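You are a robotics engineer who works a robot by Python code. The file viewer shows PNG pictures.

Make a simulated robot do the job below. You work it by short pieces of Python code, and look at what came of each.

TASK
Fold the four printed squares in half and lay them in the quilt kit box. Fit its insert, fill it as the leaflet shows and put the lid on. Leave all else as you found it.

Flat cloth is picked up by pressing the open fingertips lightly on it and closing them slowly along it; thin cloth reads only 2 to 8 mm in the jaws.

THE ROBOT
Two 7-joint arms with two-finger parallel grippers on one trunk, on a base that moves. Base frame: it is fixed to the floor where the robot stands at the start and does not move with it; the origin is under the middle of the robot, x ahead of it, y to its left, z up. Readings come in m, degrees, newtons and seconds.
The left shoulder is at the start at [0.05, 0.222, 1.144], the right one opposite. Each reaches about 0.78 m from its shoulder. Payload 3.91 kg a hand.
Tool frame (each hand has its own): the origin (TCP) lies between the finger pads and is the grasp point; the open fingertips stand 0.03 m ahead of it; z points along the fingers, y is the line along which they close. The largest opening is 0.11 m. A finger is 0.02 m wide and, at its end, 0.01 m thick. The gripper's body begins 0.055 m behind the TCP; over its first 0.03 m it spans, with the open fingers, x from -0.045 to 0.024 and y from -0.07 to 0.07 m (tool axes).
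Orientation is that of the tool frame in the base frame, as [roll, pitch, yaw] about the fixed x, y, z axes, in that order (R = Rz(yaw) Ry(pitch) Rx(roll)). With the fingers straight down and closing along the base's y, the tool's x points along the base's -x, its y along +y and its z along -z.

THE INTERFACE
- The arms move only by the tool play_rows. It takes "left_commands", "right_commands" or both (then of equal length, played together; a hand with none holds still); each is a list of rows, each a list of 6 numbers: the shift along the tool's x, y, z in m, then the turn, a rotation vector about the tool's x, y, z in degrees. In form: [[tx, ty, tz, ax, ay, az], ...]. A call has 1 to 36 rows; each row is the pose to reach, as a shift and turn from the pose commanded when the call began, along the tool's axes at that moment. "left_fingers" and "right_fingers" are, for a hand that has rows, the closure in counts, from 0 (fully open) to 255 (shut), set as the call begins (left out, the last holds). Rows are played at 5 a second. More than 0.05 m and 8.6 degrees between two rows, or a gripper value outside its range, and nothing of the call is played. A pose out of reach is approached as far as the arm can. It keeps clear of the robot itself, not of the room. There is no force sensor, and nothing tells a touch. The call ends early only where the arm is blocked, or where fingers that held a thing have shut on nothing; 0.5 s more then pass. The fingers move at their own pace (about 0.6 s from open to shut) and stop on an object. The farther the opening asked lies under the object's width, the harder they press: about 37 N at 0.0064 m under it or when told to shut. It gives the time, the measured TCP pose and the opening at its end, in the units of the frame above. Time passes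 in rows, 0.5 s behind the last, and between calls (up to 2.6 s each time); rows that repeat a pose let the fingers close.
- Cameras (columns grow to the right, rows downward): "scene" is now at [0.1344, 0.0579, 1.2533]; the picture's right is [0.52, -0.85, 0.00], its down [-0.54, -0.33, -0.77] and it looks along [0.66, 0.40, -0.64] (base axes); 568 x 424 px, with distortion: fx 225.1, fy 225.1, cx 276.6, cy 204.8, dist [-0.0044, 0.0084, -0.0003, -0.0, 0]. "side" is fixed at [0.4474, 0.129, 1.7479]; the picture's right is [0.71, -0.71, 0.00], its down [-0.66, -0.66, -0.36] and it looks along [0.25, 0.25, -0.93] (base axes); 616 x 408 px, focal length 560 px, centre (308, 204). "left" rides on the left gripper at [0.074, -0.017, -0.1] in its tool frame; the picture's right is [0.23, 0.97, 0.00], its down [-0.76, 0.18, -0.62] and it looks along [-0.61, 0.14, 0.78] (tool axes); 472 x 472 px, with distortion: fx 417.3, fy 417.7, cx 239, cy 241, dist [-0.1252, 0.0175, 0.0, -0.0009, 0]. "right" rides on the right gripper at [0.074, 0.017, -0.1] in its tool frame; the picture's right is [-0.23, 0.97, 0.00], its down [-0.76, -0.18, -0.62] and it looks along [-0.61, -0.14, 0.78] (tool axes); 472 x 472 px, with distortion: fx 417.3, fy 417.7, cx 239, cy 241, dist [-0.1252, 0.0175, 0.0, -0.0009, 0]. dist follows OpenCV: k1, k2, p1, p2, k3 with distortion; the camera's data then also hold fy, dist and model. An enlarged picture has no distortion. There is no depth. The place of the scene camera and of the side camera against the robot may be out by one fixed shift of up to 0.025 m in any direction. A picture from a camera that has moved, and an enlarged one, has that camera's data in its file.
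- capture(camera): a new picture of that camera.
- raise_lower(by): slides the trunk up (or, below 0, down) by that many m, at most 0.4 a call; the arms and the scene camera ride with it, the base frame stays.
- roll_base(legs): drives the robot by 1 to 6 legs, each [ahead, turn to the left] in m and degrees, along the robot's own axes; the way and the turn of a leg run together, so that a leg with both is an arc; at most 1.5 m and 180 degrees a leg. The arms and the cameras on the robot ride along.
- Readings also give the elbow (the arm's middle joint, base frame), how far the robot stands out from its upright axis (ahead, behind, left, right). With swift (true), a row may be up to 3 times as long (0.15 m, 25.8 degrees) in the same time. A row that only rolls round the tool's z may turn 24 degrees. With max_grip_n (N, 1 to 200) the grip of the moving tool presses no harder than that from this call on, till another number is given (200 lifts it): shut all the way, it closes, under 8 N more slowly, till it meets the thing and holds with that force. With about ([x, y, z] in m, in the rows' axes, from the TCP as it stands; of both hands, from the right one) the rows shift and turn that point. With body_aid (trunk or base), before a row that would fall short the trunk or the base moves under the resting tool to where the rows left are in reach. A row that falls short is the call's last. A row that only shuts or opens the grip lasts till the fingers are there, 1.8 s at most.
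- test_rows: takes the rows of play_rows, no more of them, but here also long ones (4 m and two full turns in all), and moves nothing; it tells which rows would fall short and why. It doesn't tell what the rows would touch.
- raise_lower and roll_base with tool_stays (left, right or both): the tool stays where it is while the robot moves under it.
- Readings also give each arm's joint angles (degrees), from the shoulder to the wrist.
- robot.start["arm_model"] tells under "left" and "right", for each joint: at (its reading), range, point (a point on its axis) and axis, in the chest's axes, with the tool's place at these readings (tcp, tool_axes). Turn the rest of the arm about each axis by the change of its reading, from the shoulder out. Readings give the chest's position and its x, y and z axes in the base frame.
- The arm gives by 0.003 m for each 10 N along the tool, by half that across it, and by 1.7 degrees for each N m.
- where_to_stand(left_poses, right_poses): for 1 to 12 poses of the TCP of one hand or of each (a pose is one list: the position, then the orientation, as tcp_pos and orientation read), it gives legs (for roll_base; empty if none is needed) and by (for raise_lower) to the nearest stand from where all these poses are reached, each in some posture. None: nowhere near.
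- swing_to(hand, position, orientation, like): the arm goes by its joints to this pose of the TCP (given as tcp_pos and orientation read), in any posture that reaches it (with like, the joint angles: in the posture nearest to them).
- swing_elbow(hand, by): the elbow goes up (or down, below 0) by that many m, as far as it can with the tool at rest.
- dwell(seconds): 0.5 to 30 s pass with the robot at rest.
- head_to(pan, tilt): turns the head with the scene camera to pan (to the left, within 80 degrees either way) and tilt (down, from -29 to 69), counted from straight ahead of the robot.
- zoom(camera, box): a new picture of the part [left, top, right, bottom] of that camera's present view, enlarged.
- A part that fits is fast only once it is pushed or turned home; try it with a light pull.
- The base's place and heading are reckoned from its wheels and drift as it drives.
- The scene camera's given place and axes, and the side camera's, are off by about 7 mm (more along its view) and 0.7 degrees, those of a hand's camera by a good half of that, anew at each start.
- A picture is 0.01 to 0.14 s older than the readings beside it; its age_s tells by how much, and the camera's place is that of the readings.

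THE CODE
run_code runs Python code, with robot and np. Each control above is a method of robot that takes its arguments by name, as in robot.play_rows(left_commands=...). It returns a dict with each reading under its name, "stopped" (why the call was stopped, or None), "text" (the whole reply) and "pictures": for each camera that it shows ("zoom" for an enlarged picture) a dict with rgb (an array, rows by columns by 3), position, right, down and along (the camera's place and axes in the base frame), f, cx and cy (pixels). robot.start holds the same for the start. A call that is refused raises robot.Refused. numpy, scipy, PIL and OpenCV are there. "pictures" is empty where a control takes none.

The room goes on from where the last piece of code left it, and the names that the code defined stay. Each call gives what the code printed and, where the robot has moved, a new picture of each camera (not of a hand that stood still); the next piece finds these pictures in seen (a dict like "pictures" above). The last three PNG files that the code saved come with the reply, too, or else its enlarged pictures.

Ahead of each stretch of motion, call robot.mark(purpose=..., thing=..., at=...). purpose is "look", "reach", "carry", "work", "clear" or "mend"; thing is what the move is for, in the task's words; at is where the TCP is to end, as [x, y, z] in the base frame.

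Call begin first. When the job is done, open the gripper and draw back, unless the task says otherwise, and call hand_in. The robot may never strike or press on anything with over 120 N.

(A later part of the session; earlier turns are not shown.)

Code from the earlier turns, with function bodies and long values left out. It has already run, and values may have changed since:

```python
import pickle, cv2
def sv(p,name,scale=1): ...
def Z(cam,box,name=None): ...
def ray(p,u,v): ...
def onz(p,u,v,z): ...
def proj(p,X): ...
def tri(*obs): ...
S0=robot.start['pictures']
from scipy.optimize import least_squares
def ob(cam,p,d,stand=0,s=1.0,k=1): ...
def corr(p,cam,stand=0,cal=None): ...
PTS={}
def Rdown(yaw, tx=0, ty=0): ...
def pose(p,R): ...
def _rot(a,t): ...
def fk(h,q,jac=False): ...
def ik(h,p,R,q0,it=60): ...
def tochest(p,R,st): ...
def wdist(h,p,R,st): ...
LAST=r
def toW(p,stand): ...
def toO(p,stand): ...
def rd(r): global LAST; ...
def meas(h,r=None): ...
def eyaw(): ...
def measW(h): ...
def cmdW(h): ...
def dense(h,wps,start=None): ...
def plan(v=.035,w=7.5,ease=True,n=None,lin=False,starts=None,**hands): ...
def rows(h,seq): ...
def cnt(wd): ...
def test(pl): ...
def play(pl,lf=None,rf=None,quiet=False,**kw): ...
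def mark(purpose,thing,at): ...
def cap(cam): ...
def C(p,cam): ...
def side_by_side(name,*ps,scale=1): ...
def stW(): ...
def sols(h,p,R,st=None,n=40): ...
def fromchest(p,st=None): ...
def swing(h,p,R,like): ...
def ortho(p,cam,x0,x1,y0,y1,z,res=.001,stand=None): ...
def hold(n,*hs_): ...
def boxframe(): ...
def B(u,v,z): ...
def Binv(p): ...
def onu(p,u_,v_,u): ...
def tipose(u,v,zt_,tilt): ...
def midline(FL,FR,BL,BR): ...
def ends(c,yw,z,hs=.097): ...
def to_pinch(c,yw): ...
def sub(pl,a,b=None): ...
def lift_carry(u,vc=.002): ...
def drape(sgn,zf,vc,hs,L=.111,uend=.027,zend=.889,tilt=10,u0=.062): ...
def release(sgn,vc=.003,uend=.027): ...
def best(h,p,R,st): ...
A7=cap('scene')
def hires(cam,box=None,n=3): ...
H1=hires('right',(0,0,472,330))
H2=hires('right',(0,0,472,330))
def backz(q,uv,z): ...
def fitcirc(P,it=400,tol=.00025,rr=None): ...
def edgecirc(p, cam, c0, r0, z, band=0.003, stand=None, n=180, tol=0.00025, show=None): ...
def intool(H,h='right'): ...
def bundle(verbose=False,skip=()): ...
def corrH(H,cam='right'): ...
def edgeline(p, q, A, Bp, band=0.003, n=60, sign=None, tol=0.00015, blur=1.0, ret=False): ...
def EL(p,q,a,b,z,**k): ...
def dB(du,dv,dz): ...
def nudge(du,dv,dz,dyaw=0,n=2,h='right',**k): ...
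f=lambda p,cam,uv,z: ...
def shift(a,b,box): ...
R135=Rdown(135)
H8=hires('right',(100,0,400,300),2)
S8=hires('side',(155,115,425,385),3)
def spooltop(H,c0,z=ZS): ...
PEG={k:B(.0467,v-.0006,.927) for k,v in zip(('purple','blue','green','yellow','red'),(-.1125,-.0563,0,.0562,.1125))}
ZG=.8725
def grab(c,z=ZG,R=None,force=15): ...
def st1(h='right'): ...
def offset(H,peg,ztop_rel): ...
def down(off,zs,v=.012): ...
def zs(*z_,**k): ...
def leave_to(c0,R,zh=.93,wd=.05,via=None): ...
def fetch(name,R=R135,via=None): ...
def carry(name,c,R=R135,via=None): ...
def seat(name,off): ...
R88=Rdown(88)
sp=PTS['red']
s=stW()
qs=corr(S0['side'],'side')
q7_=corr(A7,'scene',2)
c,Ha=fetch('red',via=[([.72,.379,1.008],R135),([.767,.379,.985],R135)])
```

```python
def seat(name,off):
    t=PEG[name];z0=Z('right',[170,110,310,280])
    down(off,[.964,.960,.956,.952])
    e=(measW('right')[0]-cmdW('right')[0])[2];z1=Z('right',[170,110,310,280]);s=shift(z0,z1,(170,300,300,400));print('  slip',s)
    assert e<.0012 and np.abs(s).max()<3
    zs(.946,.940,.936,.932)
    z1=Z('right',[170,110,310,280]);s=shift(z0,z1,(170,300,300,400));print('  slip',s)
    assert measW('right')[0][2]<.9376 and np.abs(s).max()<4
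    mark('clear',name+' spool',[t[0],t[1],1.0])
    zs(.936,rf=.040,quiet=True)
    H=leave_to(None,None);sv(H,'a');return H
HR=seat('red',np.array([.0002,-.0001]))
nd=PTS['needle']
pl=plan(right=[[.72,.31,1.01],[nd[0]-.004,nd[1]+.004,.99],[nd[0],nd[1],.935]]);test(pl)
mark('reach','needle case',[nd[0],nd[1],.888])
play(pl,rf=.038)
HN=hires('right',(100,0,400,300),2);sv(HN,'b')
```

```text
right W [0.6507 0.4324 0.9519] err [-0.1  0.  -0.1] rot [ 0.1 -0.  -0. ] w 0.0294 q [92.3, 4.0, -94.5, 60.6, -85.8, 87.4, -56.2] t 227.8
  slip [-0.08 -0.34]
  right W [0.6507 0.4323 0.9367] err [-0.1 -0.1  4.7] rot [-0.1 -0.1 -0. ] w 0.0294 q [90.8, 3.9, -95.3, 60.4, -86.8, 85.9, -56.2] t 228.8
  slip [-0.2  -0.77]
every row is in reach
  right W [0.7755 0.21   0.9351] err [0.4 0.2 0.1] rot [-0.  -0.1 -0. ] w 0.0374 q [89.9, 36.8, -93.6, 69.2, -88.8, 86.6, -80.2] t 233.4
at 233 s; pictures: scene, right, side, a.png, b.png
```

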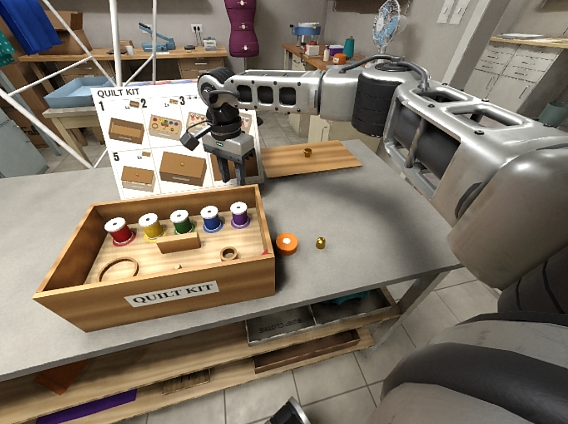

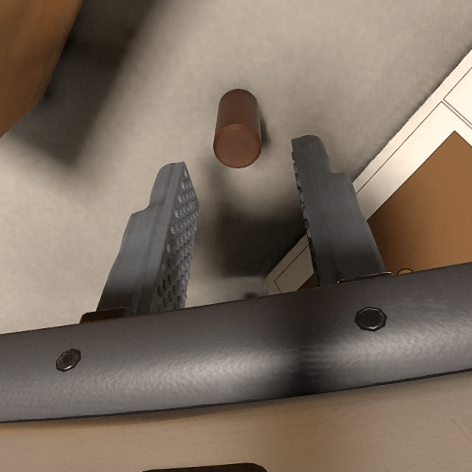

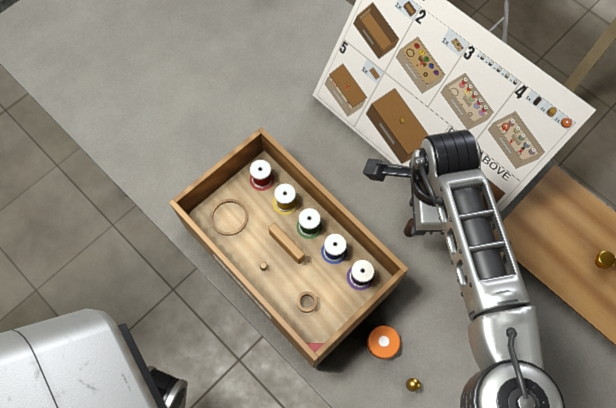

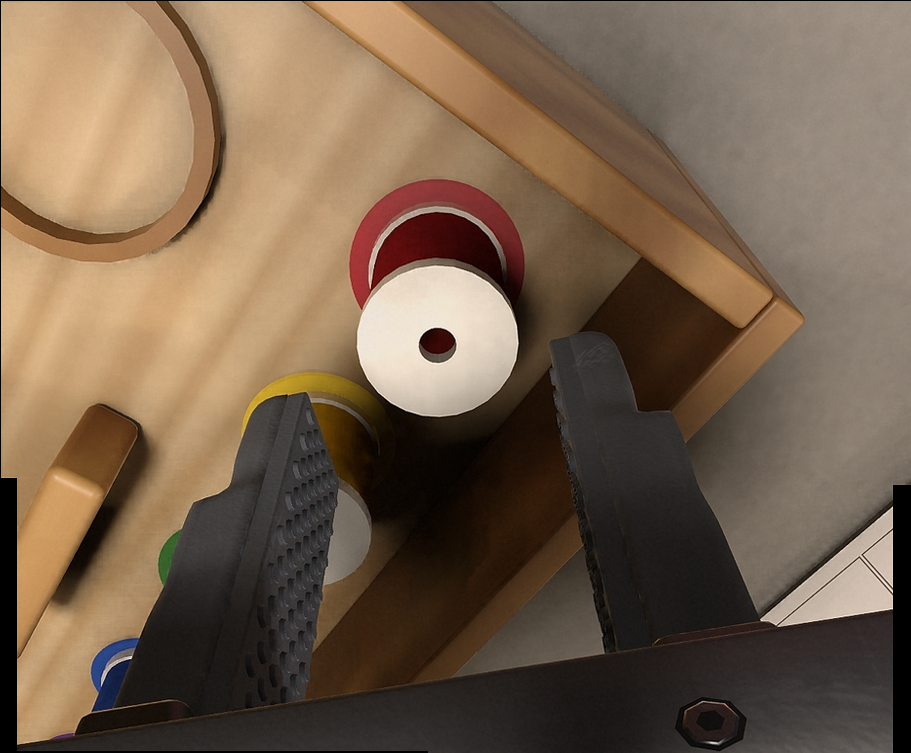

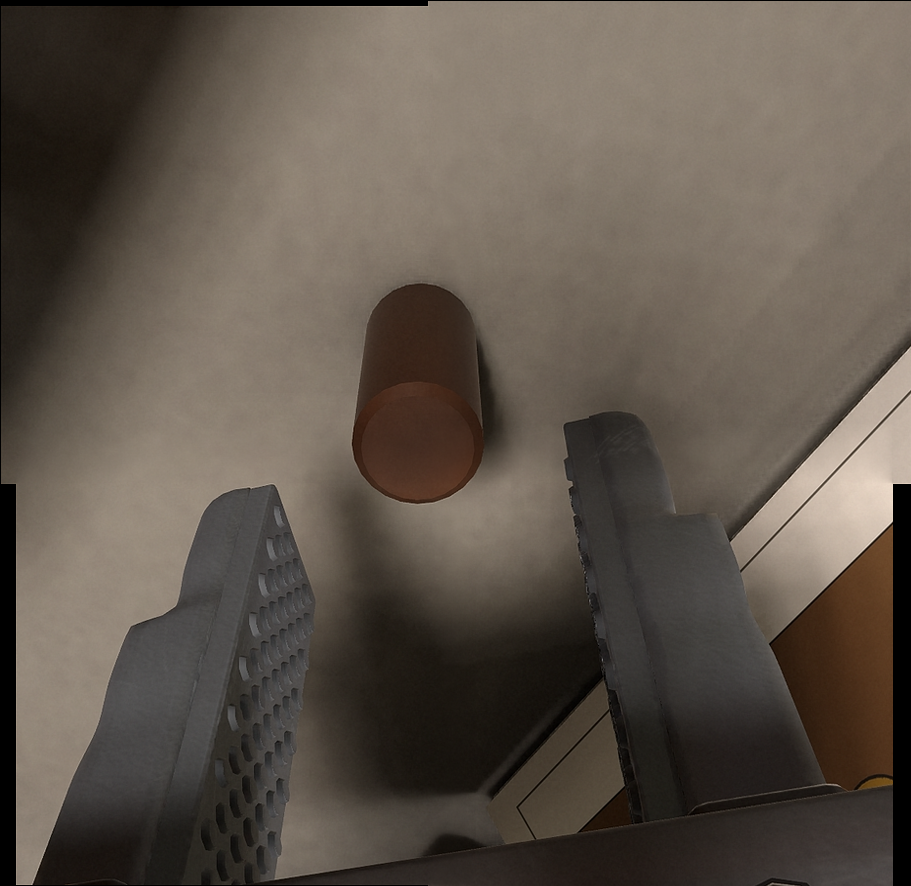

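```python
def arcfit(H,c0,r0,z,a0,a1,band=.0015,rfix=None,cam='right',sign=None):
    # edge points of a level circle between two bearings (deg, base frame)
    q=corrH(H,cam);im=cv2.GaussianBlur(H['rgb'].astype('f4'),(0,0),1.0);c=np.array(c0[:2],float);r=r0
    for it in range(3):
        n=90;rs=np.linspace(r-band,r+band,81);th=np.radians(np.linspace(a0,a1,n))
        P=np.stack([c[0]+np.outer(np.cos(th),rs),c[1]+np.outer(np.sin(th),rs),np.full((n,81),z)],-1)
        uv=proj(q,P.reshape(-1,3)).reshape(n,81,2).astype('f4');s=cv2.remap(im,uv[...,0],uv[...,1],cv2.INTER_LINEAR)
        g=np.linalg.norm(s[:,4:]-s[:,:-4],axis=2) if sign is None else sign*(s[:,4:]-s[:,:-4]).sum(2)
        E=P[np.arange(n),g.argmax(1)+2][:,:2]
        so=least_squares(lambda x:np.linalg.norm(E-x[:2],axis=1)-(rfix or x[2]),np.r_[c,r],loss='cauchy',f_scale=.0001,x_scale=.001)
        c=so.x[:2];r=rfix or so.x[2];band=max(.0007,band*.6)
    return np.r_[c,z],round(r,5),round(float((np.abs(so.fun)<.00015).mean()),2)
print('base',arcfit(HN,[.7745,.2085],.01,.840,45,195,band=.003))
for z in(.880,.882,.884,.886): print(z,arcfit(HN,[.7745,.2085],.01,z,-130,30,band=.003),arcfit(HN,[.7745,.2085],.0085,z+.0012,0,360,band=.001))
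print(Binv(PTS['needle']))
c,r,fr,uv=edgecirc(S8,'side',B(-.041,-.085,.9166),.0107,.9166,stand=0,tol=.0003,band=.002);print('ringS',Binv(c),r,fr)
```

```text
base (array([0.7741, 0.2088, 0.84  ]), np.float64(0.01), 1.0)
0.88 (array([0.7748, 0.2074, 0.88  ]), np.float64(0.01023), 1.0) (array([0.7749, 0.2072, 0.8812]), np.float64(0.00874), 0.64)
0.882 (array([0.7743, 0.2083, 0.882 ]), np.float64(0.0101), 1.0) (array([0.7745, 0.2077, 0.8832]), np.float64(0.00897), 0.54)
0.884 (array([0.7738, 0.2091, 0.884 ]), np.float64(0.00998), 1.0) (array([0.7741, 0.2086, 0.8852]), np.float64(0.00884), 0.56)
0.886 (array([0.7733, 0.21  , 0.886 ]), np.float64(0.00986), 1.0) (array([0.7736, 0.2094, 0.8872]), np.float64(0.00873), 0.54)
[ 0.179  -0.1083  0.8824]
ringS [-0.0398 -0.0854  0.9166] 0.010679748613402856 1.0
at 233 s; pictures: none, as the robot has not moved
```

```python
c=np.array([.7740,.2089,0]);grab(c,z=.887)
HN2=hires('right',(100,0,400,300),2);pw,Rw=measW('right')
print('base',arcfit(HN2,c,.01,.840,70,180,rfix=.01),'top',arcfit(HN2,c,.01,.8838,-100,10,rfix=.01),pw);ZN=pw[2]
RS=B(-.0400,-.0862,.9166)
pl=plan(right=[[c[0],c[1],.96],[.745,.213,1.022],[.66,.226,1.03],[RS[0]+.015,RS[1]-.002,1.018],[RS[0],RS[1],1.0]]);test(pl)
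mark('carry','needle case',[RS[0],RS[1],.95])
play(pl)
HN3=hires('right',(100,0,400,300),2);side_by_side('a',HN2,HN3)
```

```text
right W [0.7741 0.2089 0.8873] err [0.1 0.  0.3] rot [-0.  -0.1 -0. ] w 0.0192 q [86.8, 36.3, -97.4, 68.4, -89.1, 80.4, -80.3] t 236.6
base (array([0.7745, 0.2085, 0.84  ]), 0.01, 1.0) top (array([0.7739, 0.2086, 0.8838]), 0.01, 0.61) [0.7741 0.2089 0.8873]
every row is in reach
  right W [0.5565 0.2392 0.9999] err [-0.6  0.  -0.1] rot [-0.1 -0.1  0.1] w 0.0192 q [99.7, 43.5, -91.3, 120.1, -81.3, 91.1, -35.9] t 239.4
at 239 s; pictures: scene, right, side, a.png
```

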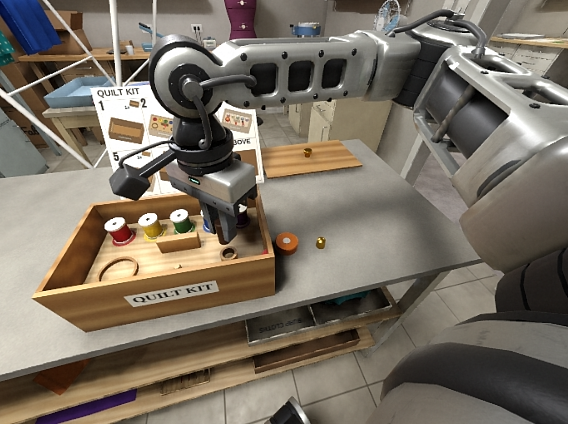

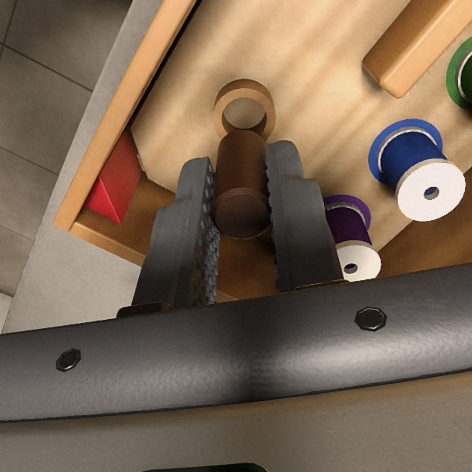

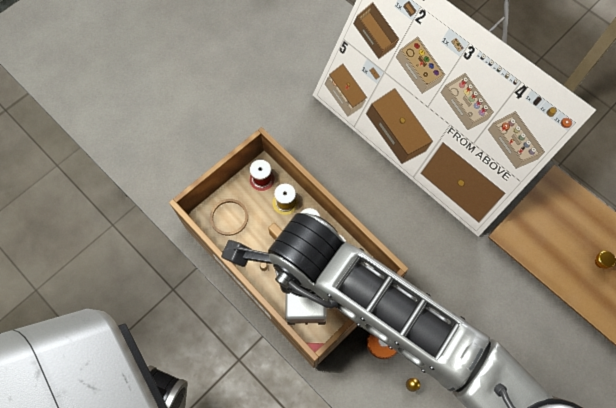

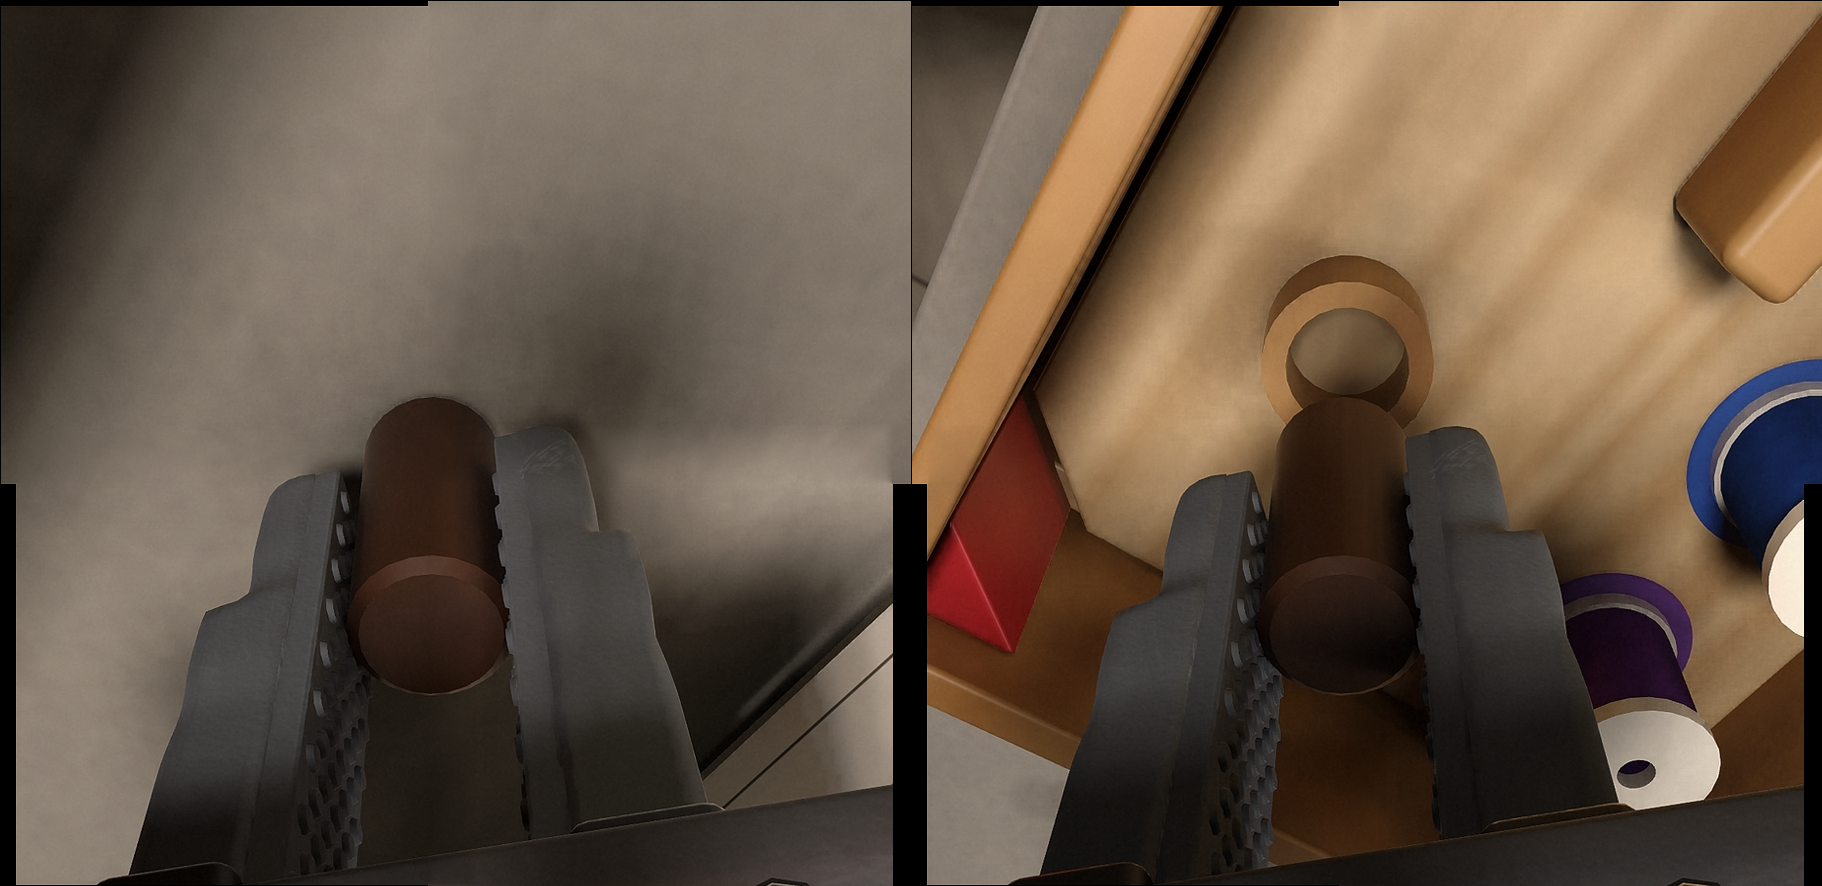

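```python
pw,Rw=measW('right')
def basept(H):
    pw,_=measW('right');return arcfit(H,pw+[.0004,-.0004,0],.01,pw[2]-(ZN-.840),80,170,rfix=.01,band=.001)
b=basept(HN3);ri=arcfit(HN3,RS,.0107,.9166,20,230);ro=arcfit(HN3,RS,.0147,.903,70,180);print(pw,b,ri,ro)
off=(ri[0]-b[0])[:2];print(off)
down(off,[.968])
HN4=hires('right',(170,60,320,210),1);sv(HN4,'a',2)
b=basept(HN4);ri=arcfit(HN4,RS,.0107,.9166,70,180,rfix=.0107,band=.001);ro=arcfit(HN4,RS,.0147,.9166,50,200);print(b,ri,ro)
```

```text
[0.5565 0.2392 0.9999] (array([0.5568, 0.2388, 0.9526]), 0.01, 0.87) (array([0.5578, 0.2387, 0.9166]), np.float64(0.01073), 1.0) (array([0.5577, 0.2389, 0.903 ]), np.float64(0.015), 1.0)
[ 0.001 -0.   ]
  right W [0.5578 0.2392 0.9679] err [-0.3  0.  -0.1] rot [-0.1 -0.1 -0. ] w 0.0192 q [96.0, 43.6, -93.7, 120.6, -86.1, 88.2, -35.8] t 240.7
(array([0.5582, 0.2388, 0.9206]), 0.01, 0.84) (array([0.5577, 0.2388, 0.9166]), 0.0107, 1.0) (array([0.5578, 0.2388, 0.9166]), np.float64(0.01501), 0.89)
at 241 s; pictures: scene, right, side, a.png
```

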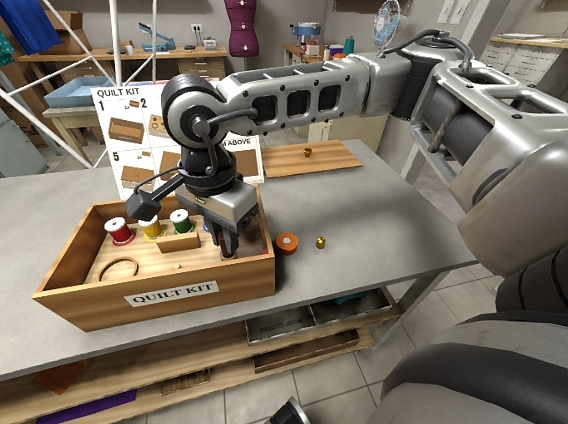

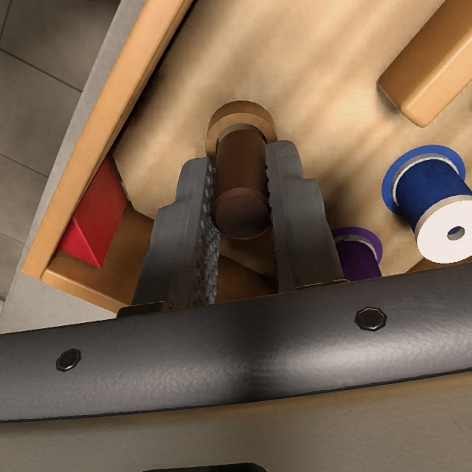

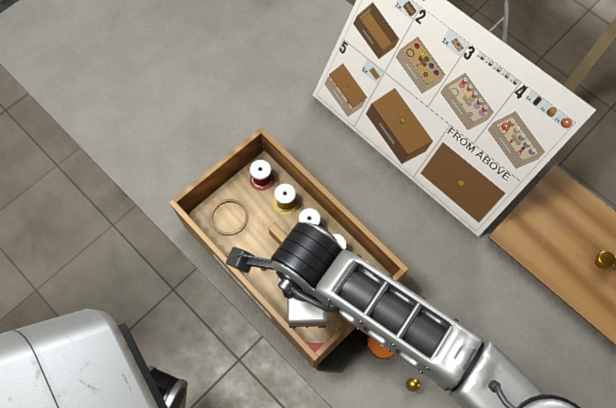

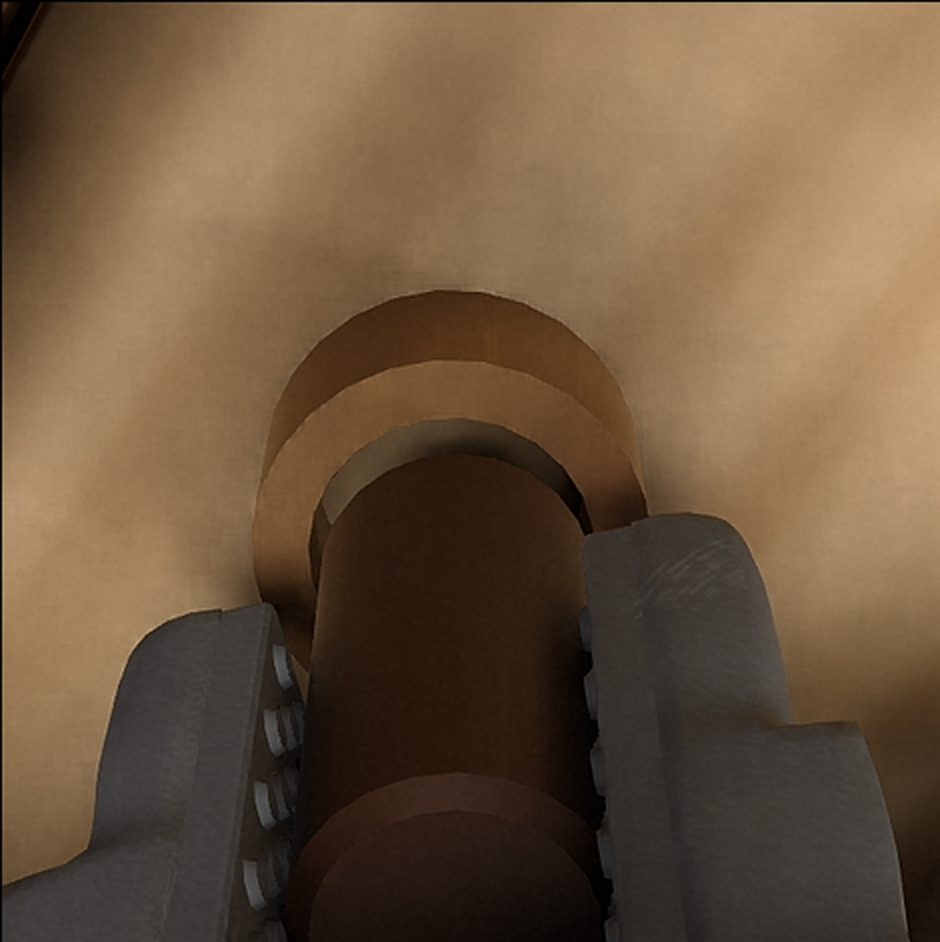

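```python
p,R=cmdW('right');xy=p[:2]+[-.0003,-.0001]
z0=Z('right',[170,110,310,280])
play({'right':[(np.r_[xy,z],R) for z in(.966,.963,.960)]})
z1=Z('right',[170,110,310,280]);s=shift(z0,z1,(180,240,290,370));print(s)
assert (measW('right')[0]-cmdW('right')[0])[2]<.0012 and np.abs(s).max()<3
zs(.955,.951,.9465)
z1=Z('right',[170,110,310,280]);print(shift(z0,z1,(180,240,290,370)));sv(z1,'a')
```

```text
right W [0.5578 0.2391 0.9599] err [ 0.   0.  -0.1] rot [-0.  -0.1 -0. ] w 0.0192 q [95.1, 43.6, -94.3, 120.6, -87.3, 87.5, -35.8] t 241.8
[ 0.4  -0.04]
  right W [0.5578 0.239  0.9507] err [ 0.  -0.1  4.2] rot [-0.2 -0.1 -0. ] w 0.0192 q [93.9, 43.6, -95.0, 120.6, -88.9, 86.6, -35.7] t 242.7
[11.32 -2.24]
at 243 s; pictures: scene, right, side, a.png
```

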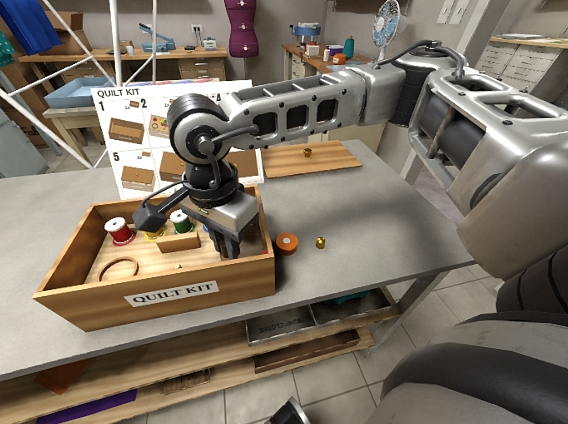

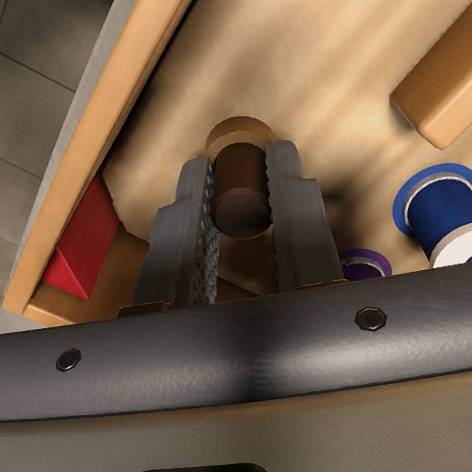

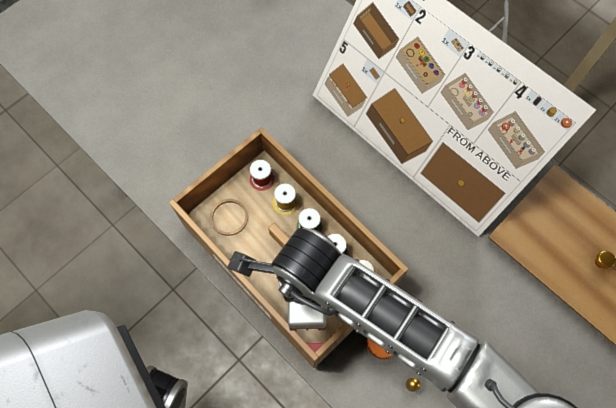

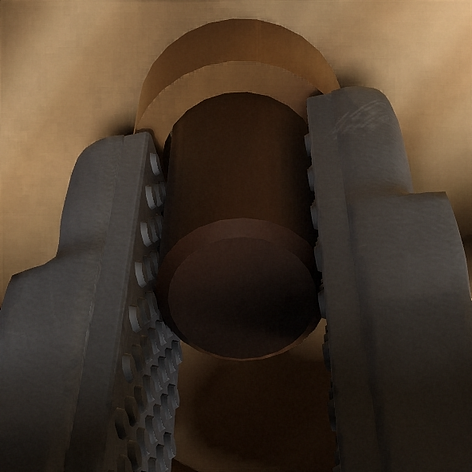

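```python
mark('clear','needle case',[RS[0],RS[1],1.005])
zs(.9505,rf=.030,quiet=True)
play(plan(v=.03,right=[np.r_[xy,1.005]]),quiet=True)
HN5=hires('right',(60,0,440,300),2);sv(HN5,'a')
t0=backz(corrH(H1),[(604,697)],.840)[0];print(t0)
th=arcfit(H1,t0,.0095,.840,-40,110,band=.003);print(th,arcfit(H2,t0,.0095,.840,-100,30,band=.003),arcfit(H8,t0,.0095,.840,110,250,band=.003))
TH=th[0]
pl=plan(right=[[.57,.14,1.008],[TH[0]-.003,TH[1]+.012,.975],[TH[0],TH[1],.915]]);test(pl)
mark('reach','thimble',[TH[0],TH[1],.872])
play(pl,rf=.036)
HT=hires('right',(100,0,400,300),2);sv(HT,'b')
```

```text
[0.59   0.0444 0.84  ]
(array([0.5913, 0.0445, 0.84  ]), np.float64(0.0101), 0.87) (array([0.5916, 0.0433, 0.84  ]), np.float64(0.01011), 0.86) (array([0.5897, 0.0435, 0.84  ]), np.float64(0.01007), 1.0)
every row is in reach
  right W [0.5914 0.0445 0.9147] err [ 0.   0.  -0.3] rot [-0.1 -0.1 -0. ] w 0.0361 q [87.4, 83.8, -95.7, 127.9, -95.5, 83.6, -68.1] t 247.0
at 247 s; pictures: scene, right, side, a.png, b.png
```

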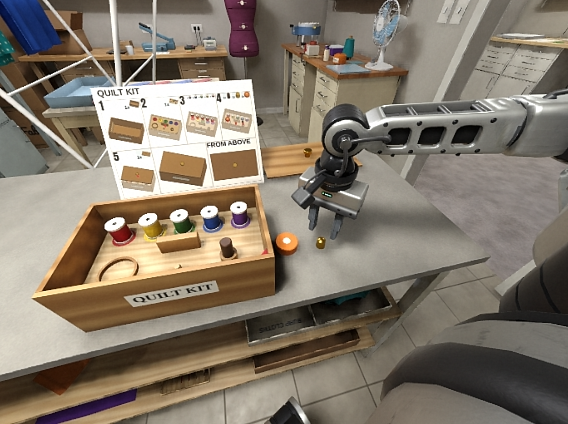

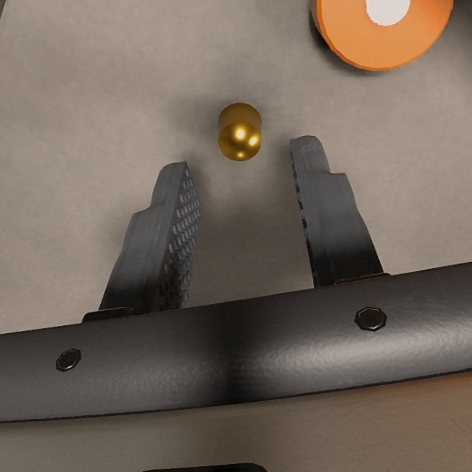

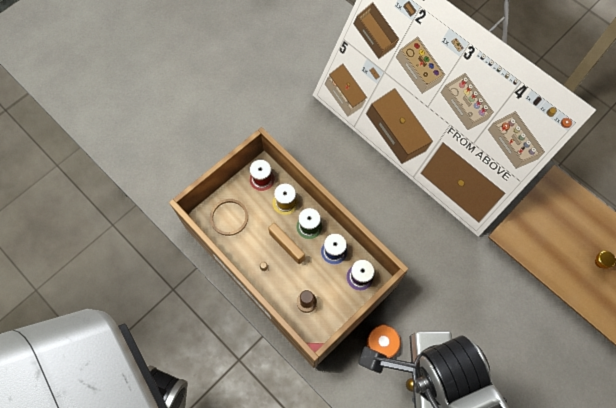

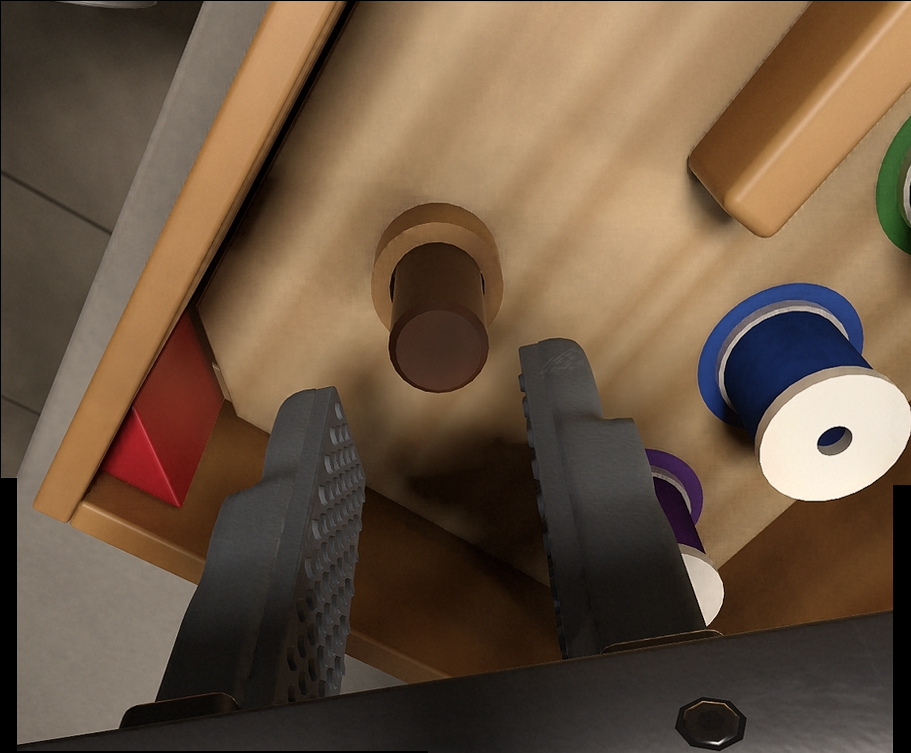

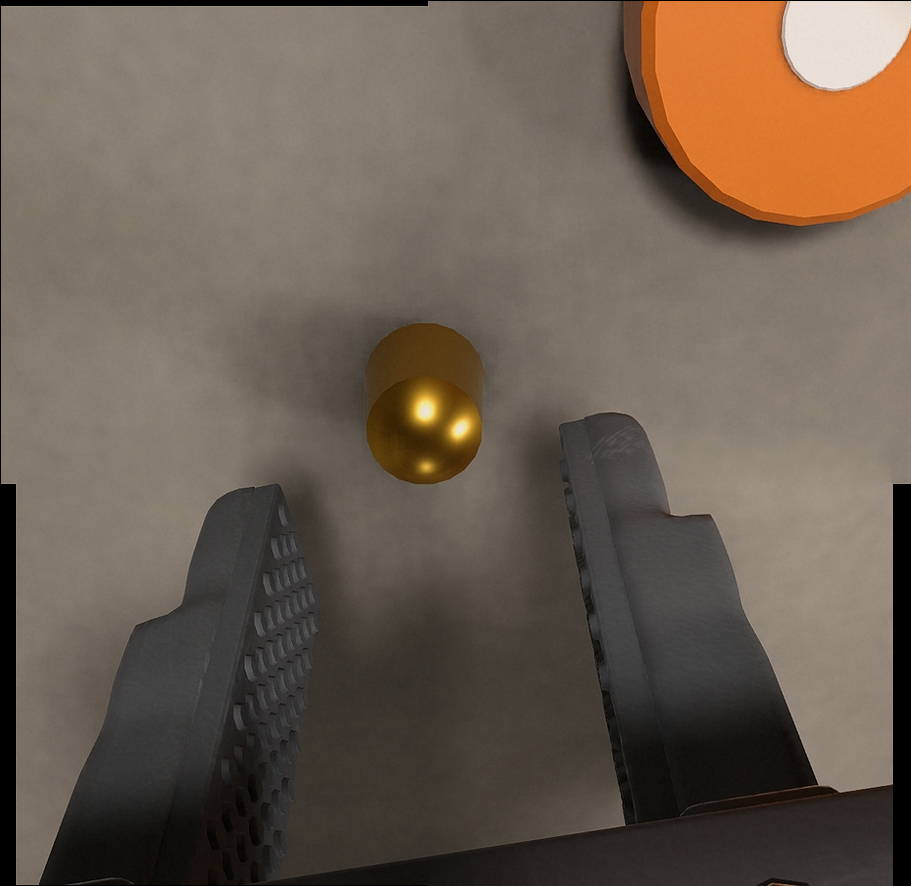

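```python
th=arcfit(HT,TH,.01,.840,50,190,band=.002);print(th)
c=th[0];grab(c,z=.872,force=10)
HT2=hires('right',(100,0,400,300),2);pw,Rw=measW('right');ZTH=pw[2]
print('base',arcfit(HT2,c,.01,.840,80,170,rfix=.01),pw)
PO=B(-.0502,-.0012,.9152)
pl=plan(right=[[c[0],c[1],.93],[.588,.075,1.0],[.572,.18,1.012],[PO[0]+.004,PO[1]-.03,1.002],[PO[0],PO[1],.982]]);test(pl)
mark('carry','thimble',[PO[0],PO[1],.9355])
play(pl)
HT3=hires('right',(100,0,400,300),2);side_by_side('a',HT2,HT3)
```

```text
(array([0.5904, 0.0441, 0.84  ]), np.float64(0.01013), 1.0)
  right W [0.5905 0.0438 0.8718] err [ 0.1 -0.2 -0.2] rot [-0.1 -0.1 -0. ] w 0.0179 q [85.5, 82.2, -103.4, 126.0, -101.4, 76.0, -67.3] t 250.4
base (array([0.5905, 0.0442, 0.84  ]), 0.01, 1.0) [0.5905 0.0438 0.8718]
every row is in reach
  right W [0.5492 0.3243 0.982 ] err [-0.5 -0.2  0. ] rot [-0.1 -0.2 -0. ] w 0.0179 q [97.4, 26.4, -93.1, 107.6, -83.7, 88.3, -31.6] t 253.5
at 253 s; pictures: scene, right, side, a.png
```

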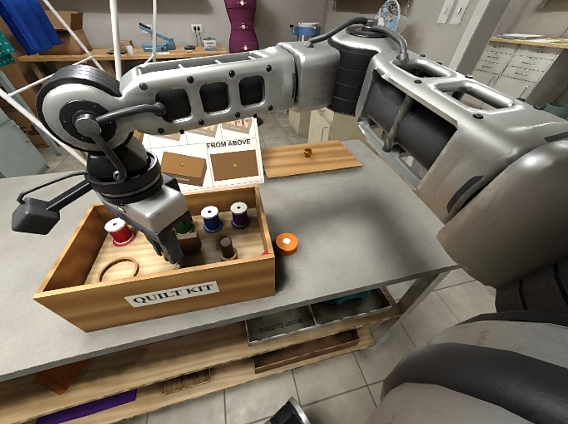

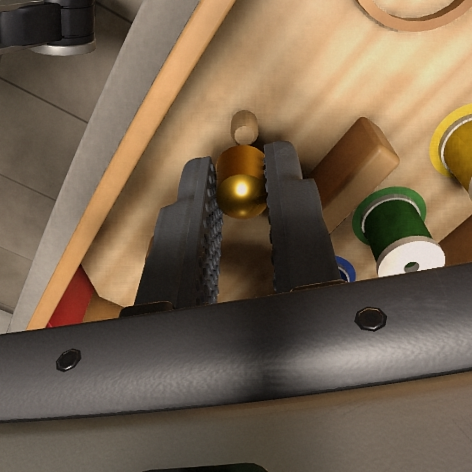

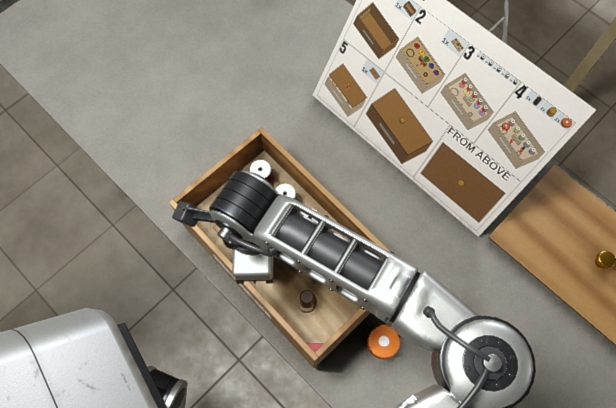

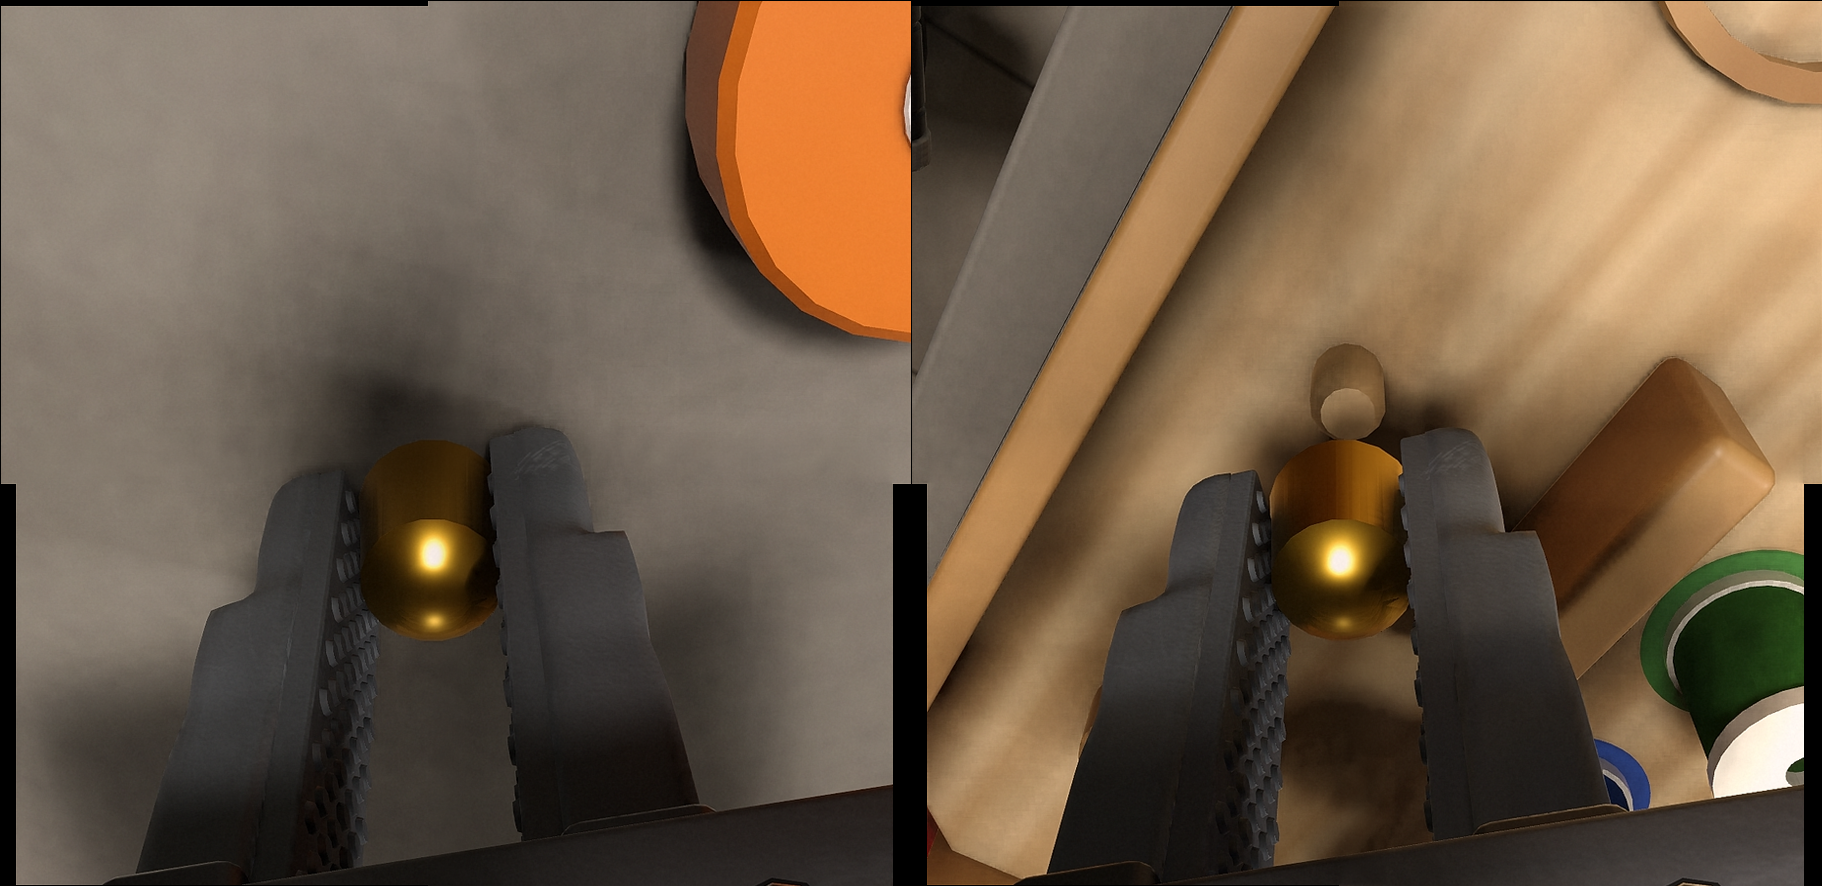

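```python
pw,Rw=measW('right')
b=arcfit(HT3,pw,.01,pw[2]-(ZTH-.840),80,170,rfix=.01,band=.001);po=arcfit(HT3,PO,.0043,.9152,0,360,band=.0015);pb=arcfit(HT3,PO,.0062,.903,60,190,band=.0015);print(b,po,pb)
off=((po[0]+pb[0])/2-b[0])[:2];print(off);assert np.linalg.norm(off)<.003
down(off,[.951,.947,.943])
sv(Z('right',[170,90,310,260]),'a')
assert (measW('right')[0]-cmdW('right')[0])[2]<.0012
zs(.939,.9355,.9325)
sv(Z('right',[170,90,310,260]),'b')
```

```text
(array([0.549 , 0.3247, 0.9502]), 0.01, 0.96) (array([0.551 , 0.3231, 0.9152]), np.float64(0.00449), 0.77) (array([0.5505, 0.324 , 0.903 ]), np.float64(0.0061), 1.0)
[ 0.0017 -0.0011]
  right W [0.5513 0.3234 0.9429] err [-0.1  0.1 -0.1] rot [-0.1 -0.1 -0. ] w 0.0179 q [93.4, 26.5, -95.9, 107.7, -88.6, 84.9, -31.6] t 255.3
  right W [0.5512 0.3235 0.9357] err [-0.2  0.1  3.2] rot [-0.2 -0.1 -0. ] w 0.0179 q [92.6, 26.4, -96.5, 107.6, -89.6, 84.2, -31.5] t 256.3
at 257 s; pictures: scene, right, side, a.png, b.png
```

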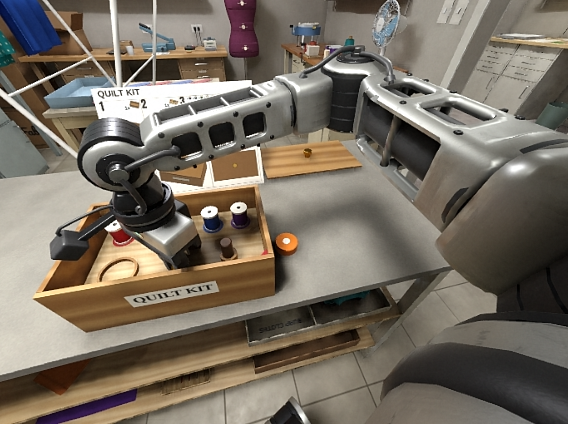

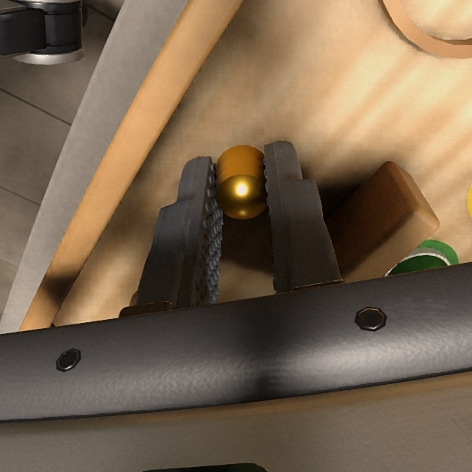

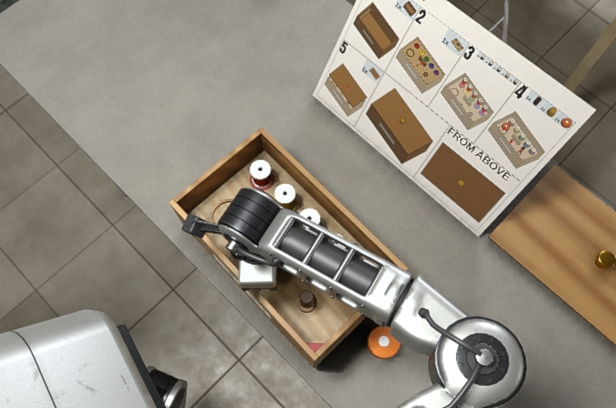

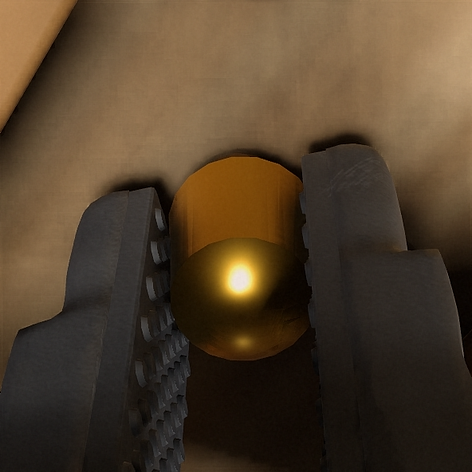

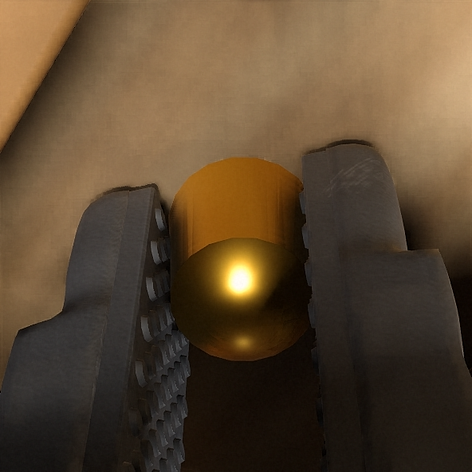

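```python
mark('clear','thimble',[PO[0],PO[1],1.005])
zs(.9355,rf=.028,quiet=True);p,R=cmdW('right')
play(plan(v=.03,right=[np.r_[p[:2],1.003]]),quiet=True)
HT4=hires('right',(0,0,472,300),2);sv(HT4,'a')
for z in(.909,.910,.911): print(z,[(Binv(a[0]),a[1:]) for a in(arcfit(HR,B(-.037,.097,z),.0262,z,-110,40,band=.002),arcfit(S8|{'stand':0},B(-.037,.098,z),.0262,z,0,360,band=.0015,cam='side'))])
print('outer base',[(Binv(a[0]),a[1:]) for a in(arcfit(HR,B(-.037,.097,.903),.030,.903,0,60,band=.002),)])
tp_=PTS['tape']
pl=plan(right=[([.585,.19,1.008],Rdown(105)),([tp_[0]-.001,tp_[1]+.003,.998],R88),[tp_[0],tp_[1],.95],[tp_[0],tp_[1],.905]]);test(pl)
mark('reach','tape measure',[tp_[0],tp_[1],.879])
play(pl,rf=.068)
HM=hires('right',(80,0,420,300),2);sv(HM,'b')
```

```text
0.909 [(array([-0.0335,  0.0968,  0.909 ]), (np.float64(0.02365), 0.64)), (array([-0.0357,  0.0988,  0.909 ]), (np.float64(0.02591), 0.71))]
0.91 [(array([-0.0355,  0.0961,  0.91  ]), (np.float64(0.02598), 0.81)), (array([-0.0359,  0.0984,  0.91  ]), (np.float64(0.02587), 0.68))]
0.911 [(array([-0.0354,  0.0965,  0.911 ]), (np.float64(0.02586), 0.82)), (array([-0.036 ,  0.0981,  0.911 ]), (np.float64(0.02584), 0.73))]
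outer base [(array([-0.0368,  0.0934,  0.903 ]), (np.float64(0.03105), 0.92))]
every row is in reach
  right W [0.6064 0.1178 0.9049] err [ 0.  -0.4 -0.1] rot [ 0.  -0.  -0.1] w 0.0679 q [90.7, 67.4, -100.9, 121.8, -95.3, 81.1, -10.7] t 261.0
at 261 s; pictures: scene, right, side, a.png, b.png
```

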